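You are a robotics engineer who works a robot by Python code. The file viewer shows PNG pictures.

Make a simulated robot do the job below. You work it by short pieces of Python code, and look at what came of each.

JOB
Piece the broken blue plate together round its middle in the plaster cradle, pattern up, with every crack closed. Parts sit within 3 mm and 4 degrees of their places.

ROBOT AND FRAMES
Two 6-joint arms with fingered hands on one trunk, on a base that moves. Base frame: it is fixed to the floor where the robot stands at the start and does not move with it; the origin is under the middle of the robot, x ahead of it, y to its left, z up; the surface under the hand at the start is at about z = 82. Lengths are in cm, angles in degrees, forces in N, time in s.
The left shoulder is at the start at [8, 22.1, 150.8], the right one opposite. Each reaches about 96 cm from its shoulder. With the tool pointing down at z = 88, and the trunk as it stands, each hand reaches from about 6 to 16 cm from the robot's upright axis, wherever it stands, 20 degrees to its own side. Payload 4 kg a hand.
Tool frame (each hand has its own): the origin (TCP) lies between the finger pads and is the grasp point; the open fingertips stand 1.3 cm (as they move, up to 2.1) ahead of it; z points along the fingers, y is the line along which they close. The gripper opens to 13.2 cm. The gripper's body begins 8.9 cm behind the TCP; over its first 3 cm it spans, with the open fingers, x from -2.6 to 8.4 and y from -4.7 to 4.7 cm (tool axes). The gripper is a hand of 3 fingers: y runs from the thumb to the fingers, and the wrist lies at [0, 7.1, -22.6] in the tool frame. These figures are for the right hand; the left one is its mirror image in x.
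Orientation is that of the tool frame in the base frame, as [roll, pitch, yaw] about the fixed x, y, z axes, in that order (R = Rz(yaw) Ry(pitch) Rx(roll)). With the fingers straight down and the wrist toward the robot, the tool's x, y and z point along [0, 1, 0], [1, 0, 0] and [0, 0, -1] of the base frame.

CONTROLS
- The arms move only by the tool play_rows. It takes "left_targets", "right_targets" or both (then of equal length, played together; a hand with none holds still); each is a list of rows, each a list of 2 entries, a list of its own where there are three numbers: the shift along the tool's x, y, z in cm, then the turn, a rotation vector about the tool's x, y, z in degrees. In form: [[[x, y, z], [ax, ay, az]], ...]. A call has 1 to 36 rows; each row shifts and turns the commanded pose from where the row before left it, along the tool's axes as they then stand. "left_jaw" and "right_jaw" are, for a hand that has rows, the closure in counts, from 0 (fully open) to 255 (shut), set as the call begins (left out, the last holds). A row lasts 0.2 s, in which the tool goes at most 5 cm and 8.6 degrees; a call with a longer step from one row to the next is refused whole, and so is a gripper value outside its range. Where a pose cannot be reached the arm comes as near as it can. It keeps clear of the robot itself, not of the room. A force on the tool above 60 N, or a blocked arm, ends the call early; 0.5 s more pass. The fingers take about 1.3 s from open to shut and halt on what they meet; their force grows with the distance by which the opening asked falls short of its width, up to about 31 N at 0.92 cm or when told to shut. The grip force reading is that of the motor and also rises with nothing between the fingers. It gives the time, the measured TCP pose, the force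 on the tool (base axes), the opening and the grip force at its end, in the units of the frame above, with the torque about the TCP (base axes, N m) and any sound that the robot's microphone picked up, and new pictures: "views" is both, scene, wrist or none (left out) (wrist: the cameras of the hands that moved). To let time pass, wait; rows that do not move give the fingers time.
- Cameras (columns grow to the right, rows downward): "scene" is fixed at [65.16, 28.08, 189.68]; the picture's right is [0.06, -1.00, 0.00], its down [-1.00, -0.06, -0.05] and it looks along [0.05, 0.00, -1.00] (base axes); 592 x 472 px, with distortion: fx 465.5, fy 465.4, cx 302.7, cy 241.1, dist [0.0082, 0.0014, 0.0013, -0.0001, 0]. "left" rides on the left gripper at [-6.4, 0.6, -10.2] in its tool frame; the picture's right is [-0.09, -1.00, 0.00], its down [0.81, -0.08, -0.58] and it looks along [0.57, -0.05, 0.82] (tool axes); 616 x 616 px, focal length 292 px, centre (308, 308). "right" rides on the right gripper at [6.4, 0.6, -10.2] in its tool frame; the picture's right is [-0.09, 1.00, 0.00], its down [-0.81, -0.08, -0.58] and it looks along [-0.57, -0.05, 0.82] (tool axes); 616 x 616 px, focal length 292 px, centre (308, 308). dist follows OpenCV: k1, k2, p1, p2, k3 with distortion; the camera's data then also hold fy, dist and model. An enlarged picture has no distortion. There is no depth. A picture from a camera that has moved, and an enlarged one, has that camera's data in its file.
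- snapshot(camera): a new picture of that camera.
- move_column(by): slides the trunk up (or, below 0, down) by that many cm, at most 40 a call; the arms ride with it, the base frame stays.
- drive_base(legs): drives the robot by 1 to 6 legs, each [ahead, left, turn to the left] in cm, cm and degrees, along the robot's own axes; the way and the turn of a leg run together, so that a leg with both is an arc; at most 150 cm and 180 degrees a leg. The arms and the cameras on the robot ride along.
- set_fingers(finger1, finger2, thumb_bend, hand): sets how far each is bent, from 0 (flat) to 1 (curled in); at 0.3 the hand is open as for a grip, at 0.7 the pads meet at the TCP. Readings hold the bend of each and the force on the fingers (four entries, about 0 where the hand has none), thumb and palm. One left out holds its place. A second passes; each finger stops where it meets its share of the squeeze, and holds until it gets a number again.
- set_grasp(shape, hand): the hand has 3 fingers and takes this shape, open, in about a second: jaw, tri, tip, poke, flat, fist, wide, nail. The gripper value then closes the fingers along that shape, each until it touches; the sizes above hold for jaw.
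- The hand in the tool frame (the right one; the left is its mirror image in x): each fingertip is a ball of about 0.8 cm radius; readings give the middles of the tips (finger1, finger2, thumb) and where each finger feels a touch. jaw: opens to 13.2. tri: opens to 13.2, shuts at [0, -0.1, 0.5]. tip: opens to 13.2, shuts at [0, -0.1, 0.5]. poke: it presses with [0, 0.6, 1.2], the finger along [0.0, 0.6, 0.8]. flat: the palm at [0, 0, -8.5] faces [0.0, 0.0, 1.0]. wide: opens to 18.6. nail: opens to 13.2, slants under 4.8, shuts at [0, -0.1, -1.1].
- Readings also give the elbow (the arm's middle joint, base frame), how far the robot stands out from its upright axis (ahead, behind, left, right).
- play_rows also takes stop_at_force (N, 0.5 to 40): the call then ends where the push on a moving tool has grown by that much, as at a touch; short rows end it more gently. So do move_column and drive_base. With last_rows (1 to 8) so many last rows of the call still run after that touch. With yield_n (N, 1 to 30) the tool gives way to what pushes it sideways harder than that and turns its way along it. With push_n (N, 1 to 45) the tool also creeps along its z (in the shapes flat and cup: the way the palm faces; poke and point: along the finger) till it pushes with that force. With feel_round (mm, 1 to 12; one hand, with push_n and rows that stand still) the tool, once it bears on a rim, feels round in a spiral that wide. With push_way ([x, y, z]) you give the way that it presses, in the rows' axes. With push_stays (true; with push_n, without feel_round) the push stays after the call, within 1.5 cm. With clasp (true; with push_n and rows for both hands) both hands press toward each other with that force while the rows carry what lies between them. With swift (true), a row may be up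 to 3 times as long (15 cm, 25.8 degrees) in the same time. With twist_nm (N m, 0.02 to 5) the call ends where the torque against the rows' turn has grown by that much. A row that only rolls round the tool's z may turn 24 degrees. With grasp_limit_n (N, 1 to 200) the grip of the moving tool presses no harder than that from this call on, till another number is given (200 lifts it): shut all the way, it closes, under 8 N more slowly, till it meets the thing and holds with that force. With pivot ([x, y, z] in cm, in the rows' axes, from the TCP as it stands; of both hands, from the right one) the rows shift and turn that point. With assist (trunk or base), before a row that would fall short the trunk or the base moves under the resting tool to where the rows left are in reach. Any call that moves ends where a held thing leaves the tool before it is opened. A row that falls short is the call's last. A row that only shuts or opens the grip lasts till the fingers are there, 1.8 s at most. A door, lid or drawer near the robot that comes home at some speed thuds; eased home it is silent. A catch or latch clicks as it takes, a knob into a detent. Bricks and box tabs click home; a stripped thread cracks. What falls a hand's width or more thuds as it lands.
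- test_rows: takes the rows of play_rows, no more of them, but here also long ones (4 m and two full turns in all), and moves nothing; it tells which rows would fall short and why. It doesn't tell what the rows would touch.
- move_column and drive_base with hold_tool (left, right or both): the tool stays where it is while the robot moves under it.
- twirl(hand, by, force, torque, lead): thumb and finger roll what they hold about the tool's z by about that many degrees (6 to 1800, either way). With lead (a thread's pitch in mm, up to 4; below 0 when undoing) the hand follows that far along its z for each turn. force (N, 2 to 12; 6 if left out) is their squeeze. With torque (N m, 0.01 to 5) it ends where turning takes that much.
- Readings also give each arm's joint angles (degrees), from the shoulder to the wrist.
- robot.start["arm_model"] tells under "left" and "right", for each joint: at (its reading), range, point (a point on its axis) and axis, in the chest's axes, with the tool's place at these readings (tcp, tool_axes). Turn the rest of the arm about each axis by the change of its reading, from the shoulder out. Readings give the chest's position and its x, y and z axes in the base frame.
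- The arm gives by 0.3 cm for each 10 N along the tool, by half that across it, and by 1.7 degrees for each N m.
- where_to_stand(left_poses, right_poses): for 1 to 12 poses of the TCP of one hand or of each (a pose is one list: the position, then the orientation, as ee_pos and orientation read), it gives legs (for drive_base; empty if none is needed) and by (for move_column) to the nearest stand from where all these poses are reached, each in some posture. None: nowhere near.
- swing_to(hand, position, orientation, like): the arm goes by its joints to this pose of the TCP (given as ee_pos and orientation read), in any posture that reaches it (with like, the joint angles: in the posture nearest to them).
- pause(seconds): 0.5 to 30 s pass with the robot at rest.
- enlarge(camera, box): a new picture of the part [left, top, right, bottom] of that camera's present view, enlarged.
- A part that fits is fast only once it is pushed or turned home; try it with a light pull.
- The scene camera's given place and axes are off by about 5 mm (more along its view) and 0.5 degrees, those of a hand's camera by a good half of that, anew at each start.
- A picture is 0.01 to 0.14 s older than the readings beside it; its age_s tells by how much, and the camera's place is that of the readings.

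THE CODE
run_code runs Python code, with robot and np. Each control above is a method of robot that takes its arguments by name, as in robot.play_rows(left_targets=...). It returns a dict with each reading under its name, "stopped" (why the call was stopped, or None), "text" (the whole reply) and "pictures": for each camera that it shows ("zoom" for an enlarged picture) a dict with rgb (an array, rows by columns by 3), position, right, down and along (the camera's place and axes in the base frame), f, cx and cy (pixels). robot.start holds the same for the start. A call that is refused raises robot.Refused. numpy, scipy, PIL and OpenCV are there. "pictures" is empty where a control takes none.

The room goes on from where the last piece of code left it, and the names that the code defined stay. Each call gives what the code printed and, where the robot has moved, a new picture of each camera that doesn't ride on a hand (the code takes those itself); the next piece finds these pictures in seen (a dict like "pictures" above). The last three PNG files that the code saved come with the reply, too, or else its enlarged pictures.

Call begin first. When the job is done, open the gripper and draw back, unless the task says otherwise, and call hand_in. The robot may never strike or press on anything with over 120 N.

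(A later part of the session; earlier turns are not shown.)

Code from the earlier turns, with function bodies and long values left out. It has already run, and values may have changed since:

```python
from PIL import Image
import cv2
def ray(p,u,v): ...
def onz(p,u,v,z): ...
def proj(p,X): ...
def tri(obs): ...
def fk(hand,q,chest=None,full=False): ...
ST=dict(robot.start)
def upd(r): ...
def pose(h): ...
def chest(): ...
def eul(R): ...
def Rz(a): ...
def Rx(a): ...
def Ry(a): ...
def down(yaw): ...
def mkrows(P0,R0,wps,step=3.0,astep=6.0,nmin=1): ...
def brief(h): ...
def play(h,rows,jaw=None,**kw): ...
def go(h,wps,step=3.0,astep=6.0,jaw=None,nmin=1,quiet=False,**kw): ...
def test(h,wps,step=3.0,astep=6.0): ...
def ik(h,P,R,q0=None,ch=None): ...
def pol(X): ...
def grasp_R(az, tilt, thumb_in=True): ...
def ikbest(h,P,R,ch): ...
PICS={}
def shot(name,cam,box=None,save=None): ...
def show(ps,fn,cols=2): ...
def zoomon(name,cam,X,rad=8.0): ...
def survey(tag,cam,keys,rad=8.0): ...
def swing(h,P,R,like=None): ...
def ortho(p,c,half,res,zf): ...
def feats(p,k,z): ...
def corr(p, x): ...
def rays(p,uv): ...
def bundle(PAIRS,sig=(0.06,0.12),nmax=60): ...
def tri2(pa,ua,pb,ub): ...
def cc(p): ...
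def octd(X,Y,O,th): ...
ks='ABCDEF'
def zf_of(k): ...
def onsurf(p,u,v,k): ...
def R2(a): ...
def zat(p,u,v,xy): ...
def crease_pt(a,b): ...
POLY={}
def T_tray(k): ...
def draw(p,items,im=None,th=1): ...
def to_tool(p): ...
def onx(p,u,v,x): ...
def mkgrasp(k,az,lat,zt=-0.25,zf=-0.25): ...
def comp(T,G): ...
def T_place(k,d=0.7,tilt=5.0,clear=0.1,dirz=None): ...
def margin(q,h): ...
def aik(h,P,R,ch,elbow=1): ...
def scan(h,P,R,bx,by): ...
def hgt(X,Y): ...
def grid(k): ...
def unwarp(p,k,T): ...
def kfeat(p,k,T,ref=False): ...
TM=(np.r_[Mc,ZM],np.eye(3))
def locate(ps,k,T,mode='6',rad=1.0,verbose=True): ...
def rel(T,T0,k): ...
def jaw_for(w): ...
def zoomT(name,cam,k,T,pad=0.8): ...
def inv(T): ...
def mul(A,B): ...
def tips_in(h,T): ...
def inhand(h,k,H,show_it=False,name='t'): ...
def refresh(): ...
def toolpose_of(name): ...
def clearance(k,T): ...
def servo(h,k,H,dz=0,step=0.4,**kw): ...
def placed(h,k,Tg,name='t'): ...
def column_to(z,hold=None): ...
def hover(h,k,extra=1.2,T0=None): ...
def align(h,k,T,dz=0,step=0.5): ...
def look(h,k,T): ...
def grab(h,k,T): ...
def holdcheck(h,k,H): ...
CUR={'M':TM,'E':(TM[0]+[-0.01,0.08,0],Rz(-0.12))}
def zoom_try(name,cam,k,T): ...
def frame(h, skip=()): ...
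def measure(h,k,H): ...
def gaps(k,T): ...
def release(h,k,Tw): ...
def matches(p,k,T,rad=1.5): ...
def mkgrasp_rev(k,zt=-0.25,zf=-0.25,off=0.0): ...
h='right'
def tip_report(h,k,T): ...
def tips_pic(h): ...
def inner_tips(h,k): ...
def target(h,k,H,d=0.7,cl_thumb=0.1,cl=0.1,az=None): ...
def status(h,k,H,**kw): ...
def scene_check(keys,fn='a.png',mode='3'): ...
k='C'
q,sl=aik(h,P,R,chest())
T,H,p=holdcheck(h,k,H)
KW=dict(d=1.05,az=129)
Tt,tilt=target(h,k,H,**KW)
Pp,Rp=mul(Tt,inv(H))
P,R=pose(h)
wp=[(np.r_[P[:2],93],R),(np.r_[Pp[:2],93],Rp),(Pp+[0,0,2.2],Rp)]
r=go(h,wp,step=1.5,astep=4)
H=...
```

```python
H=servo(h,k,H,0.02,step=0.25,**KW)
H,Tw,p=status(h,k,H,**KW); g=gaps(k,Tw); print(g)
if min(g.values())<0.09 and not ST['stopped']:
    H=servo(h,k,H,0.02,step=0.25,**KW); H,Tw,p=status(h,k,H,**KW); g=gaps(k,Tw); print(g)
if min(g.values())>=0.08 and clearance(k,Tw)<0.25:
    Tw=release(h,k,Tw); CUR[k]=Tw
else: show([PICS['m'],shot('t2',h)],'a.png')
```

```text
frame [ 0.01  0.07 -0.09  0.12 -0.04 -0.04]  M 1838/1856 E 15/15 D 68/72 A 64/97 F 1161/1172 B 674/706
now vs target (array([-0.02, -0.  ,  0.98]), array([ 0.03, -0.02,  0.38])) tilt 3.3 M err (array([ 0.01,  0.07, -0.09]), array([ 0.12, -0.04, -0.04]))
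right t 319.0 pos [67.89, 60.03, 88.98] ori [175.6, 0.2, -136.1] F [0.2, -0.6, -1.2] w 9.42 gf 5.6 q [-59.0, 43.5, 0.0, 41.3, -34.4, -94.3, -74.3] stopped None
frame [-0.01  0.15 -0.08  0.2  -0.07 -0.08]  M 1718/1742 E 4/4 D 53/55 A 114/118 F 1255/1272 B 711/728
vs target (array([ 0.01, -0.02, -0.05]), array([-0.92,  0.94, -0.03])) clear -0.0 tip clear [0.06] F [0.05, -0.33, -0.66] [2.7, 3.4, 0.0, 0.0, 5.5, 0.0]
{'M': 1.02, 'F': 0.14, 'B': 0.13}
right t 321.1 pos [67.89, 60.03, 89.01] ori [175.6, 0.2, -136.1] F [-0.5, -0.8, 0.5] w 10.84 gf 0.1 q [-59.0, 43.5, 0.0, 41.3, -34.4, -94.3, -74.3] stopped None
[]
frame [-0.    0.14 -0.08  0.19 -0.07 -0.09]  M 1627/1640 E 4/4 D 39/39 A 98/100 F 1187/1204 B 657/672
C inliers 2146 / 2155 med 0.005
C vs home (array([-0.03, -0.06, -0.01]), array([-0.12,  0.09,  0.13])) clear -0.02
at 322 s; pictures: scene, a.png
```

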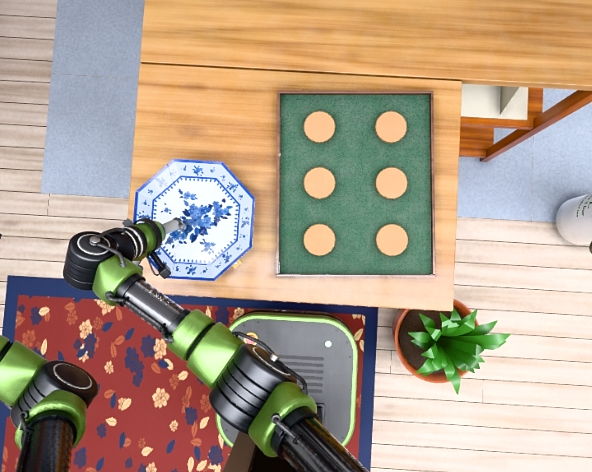

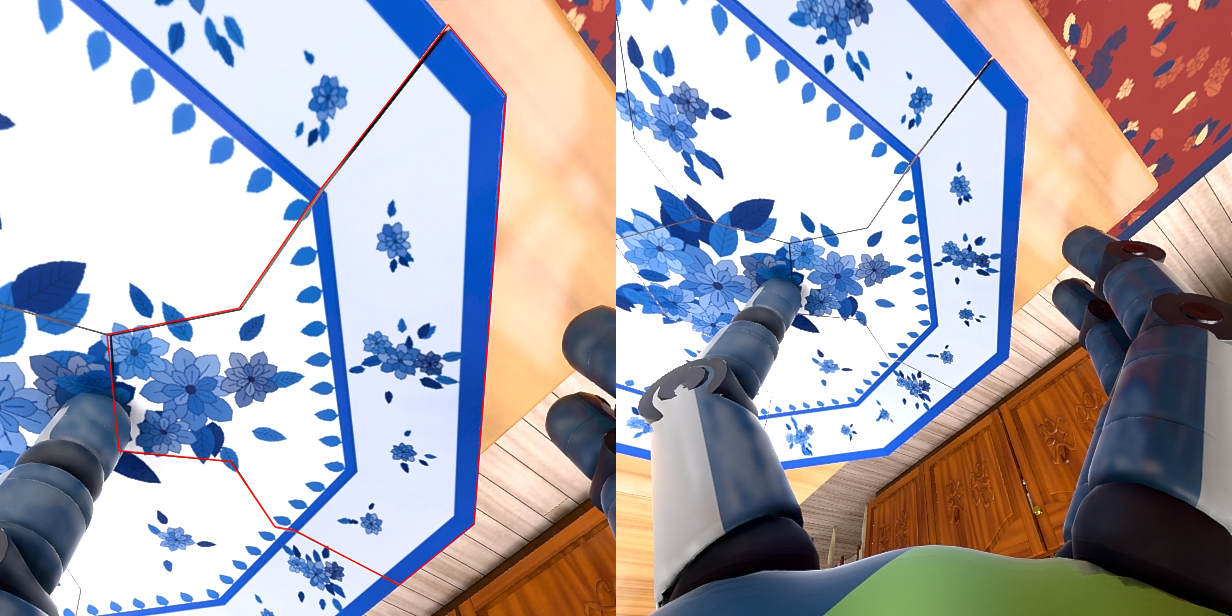

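```python
P,R=pose(h); go(h,[(P+[0,0,2],R)],step=.5)
wp=[(P+[0,0,7],R),([74,52,104],down(165))]; print(test(h,wp).split('\n')[0]); go(h,wp,step=2,astep=5,jaw=0); refresh()
pm=zoomT('m',h,'M',TM); Tm=locate(pm,'M',TM,verbose=False); print('M',rel(Tm,TM,'M'))
for kk in ks:
    p=zoom_try('f'+kk,h,kk,mul(Tm,mul(inv(TM),CUR[kk]))); T=locate(p,kk,Tm,verbose=False)
    if T is not None:
        Tw=mul(mul(TM,inv(Tm)),T); X=POLY[kk]@Tw[1].T+Tw[0]-(POLY[kk]+TM[0])
        print(kk,rel(Tw,TM,kk),'worst corner',np.linalg.norm(X,axis=1).max().round(2))
pk=zoomon('fin',h,(73.9,52.9,88),15); Image.fromarray(cv2.resize(pk['rgb'],None,fx=1.5,fy=1.5,interpolation=cv2.INTER_CUBIC)).save('b.png')
wp=[([72,30,110],down(160)),([66,2,114],down(135))]; print(test(h,wp).split('\n')[0]); go(h,wp)
column_to(151)
upd(robot.pause(seconds=3))
o=scene_check('MABCDEF'); brief('left'); brief('right')
```

```text
right t 322.9 pos [67.78, 60.06, 90.98] ori [175.6, 0.2, -136.1] F [-0.3, 0.2, -0.6] w 10.84 gf 0.1 q [-59.1, 42.4, 0.0, 46.6, -34.6, -97.8, -76.6] stopped None
every row is in reach
right t 325.5 pos [73.78, 52.03, 103.96] ori [180.0, -0.1, -105.3] F [0.6, 0.6, 0.9] w 13.15 gf 0.1 q [-51.3, 33.1, 0.0, 84.4, -36.6, -97.3, -124.7] stopped None
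M (array([-0.04,  0.07, -0.01]), array([-0.05, -0.01,  0.03]))
A (array([-0.07,  0.02,  0.  ]), array([ 0.11, -0.09, -0.17])) worst corner 0.1
B (array([0.04, 0.  , 0.01]), array([ 0.03, -0.19,  0.44])) worst corner 0.09
C (array([-0.03, -0.06,  0.01]), array([-0.07,  0.04,  0.12])) worst corner 0.08
D (array([0.  , 0.02, 0.02]), array([0.04, 0.02, 0.04])) worst corner 0.03
E (array([0.03, 0.03, 0.01]), array([-0.04, -0.03,  0.27])) worst corner 0.07
F (array([-0.05, -0.03,  0.01]), array([ 0.04, -0.08, -0.1 ])) worst corner 0.07
right hand would fall short: row 14, 16 (row 14: joint 5 at its end (1 is at the shoulder); short by 1.9 cm and 2.0 degrees; the last pose is in reach with the trunk moved by 5.0 cm; with assist the robot looks for a place from which the rows are in reach)
right t 330.1 pos [69.09, 14.98, 111.89] ori [-179.9, 0.2, -123.0] F [-0.9, 0.0, 0.5] w 13.15 gf 0.1 q [-15.3, 10.6, 0.0, 137.4, -31.9, -114.8, -153.7] stopped None
column None [24.23, 32.33, 150.86] [61.94, 94.13, 103.55] [69.18, 14.99, 118.98]
M (array([-0.01,  0.  ,  0.  ]), array([0.  , 0.  , 0.01]))
A (array([-0.08,  0.02, -0.02]), array([ 0.09,  0.03, -0.16]))
B (array([0.04, 0.  , 0.  ]), array([0.  , 0.  , 0.49]))
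C (array([-0.03, -0.06, -0.01]), array([-0.12,  0.09,  0.11]))
D (array([-0.  ,  0.02,  0.02]), array([-0.1 , -0.05,  0.03]))
E (array([0.03, 0.03, 0.  ]), array([0.  , 0.  , 0.29]))
F (array([-0.05, -0.03, -0.01]), array([-0.02, -0.03, -0.05]))
left t 334.5 pos [61.98, 94.15, 103.73] ori [175.1, -0.2, -120.1] F [-0.2, 0.4, 0.1] w 11.37 gf 0.1 q [58.9, 20.3, 0.0, 92.7, 37.3, -108.3, 104.4] stopped None
right t 334.5 pos [69.06, 14.9, 119.25] ori [-179.9, 0.2, -123.0] F [-0.1, -0.4, 0.1] w 13.15 gf 0.0 q [-15.3, 10.7, 0.0, 137.4, -31.9, -114.9, -153.8] stopped None
at 334 s; pictures: scene, b.png, a.png
```

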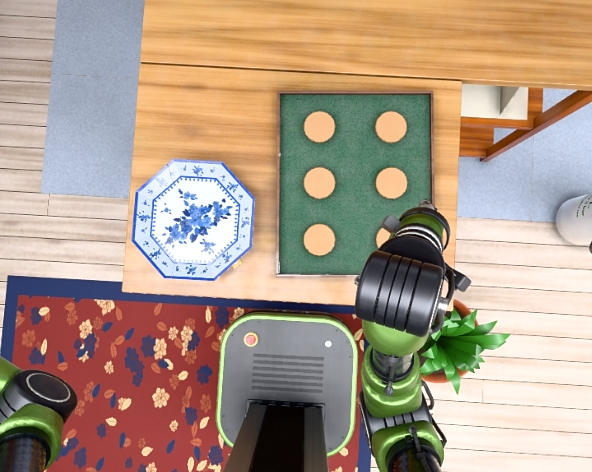

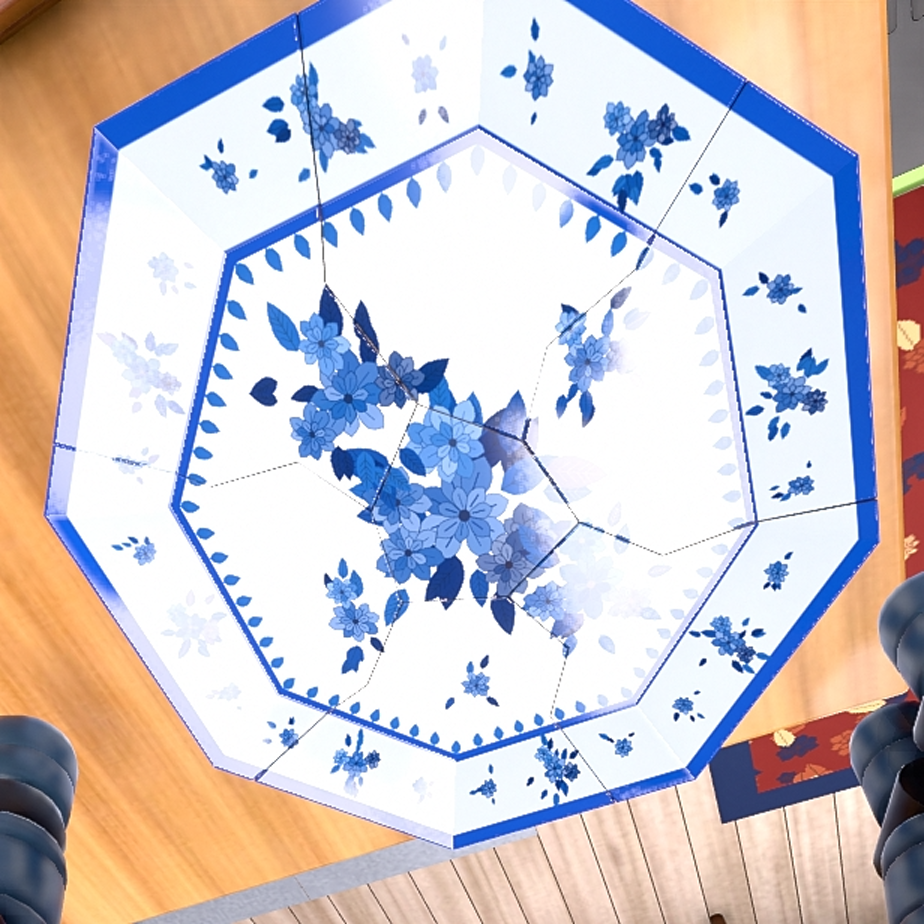

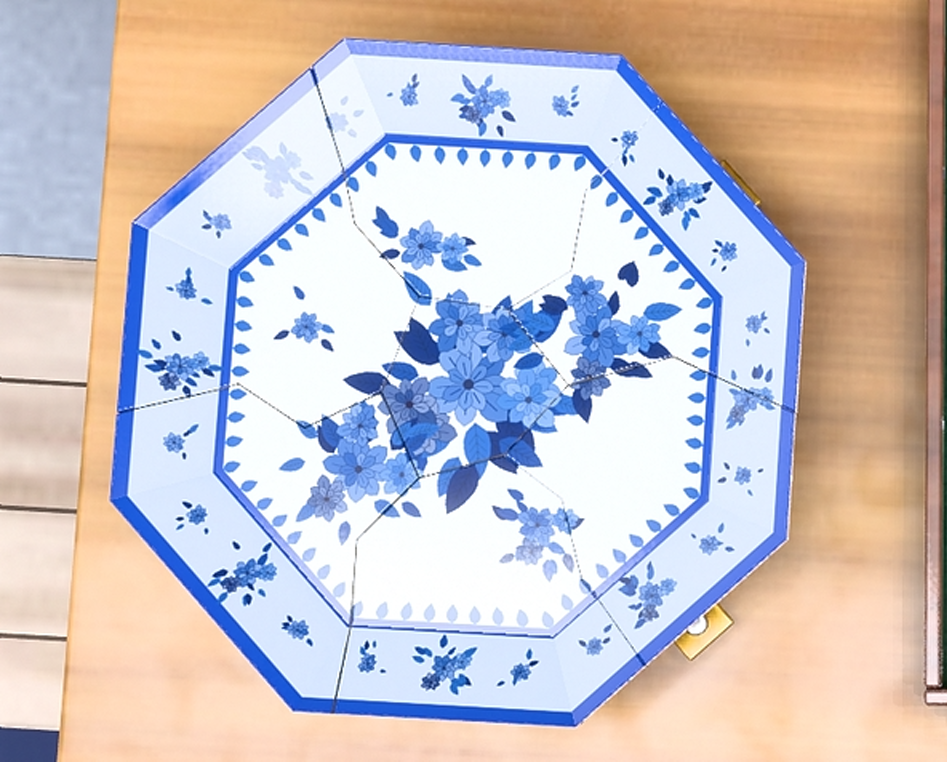

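Request:
hand_in()

```text
Handed in.
```

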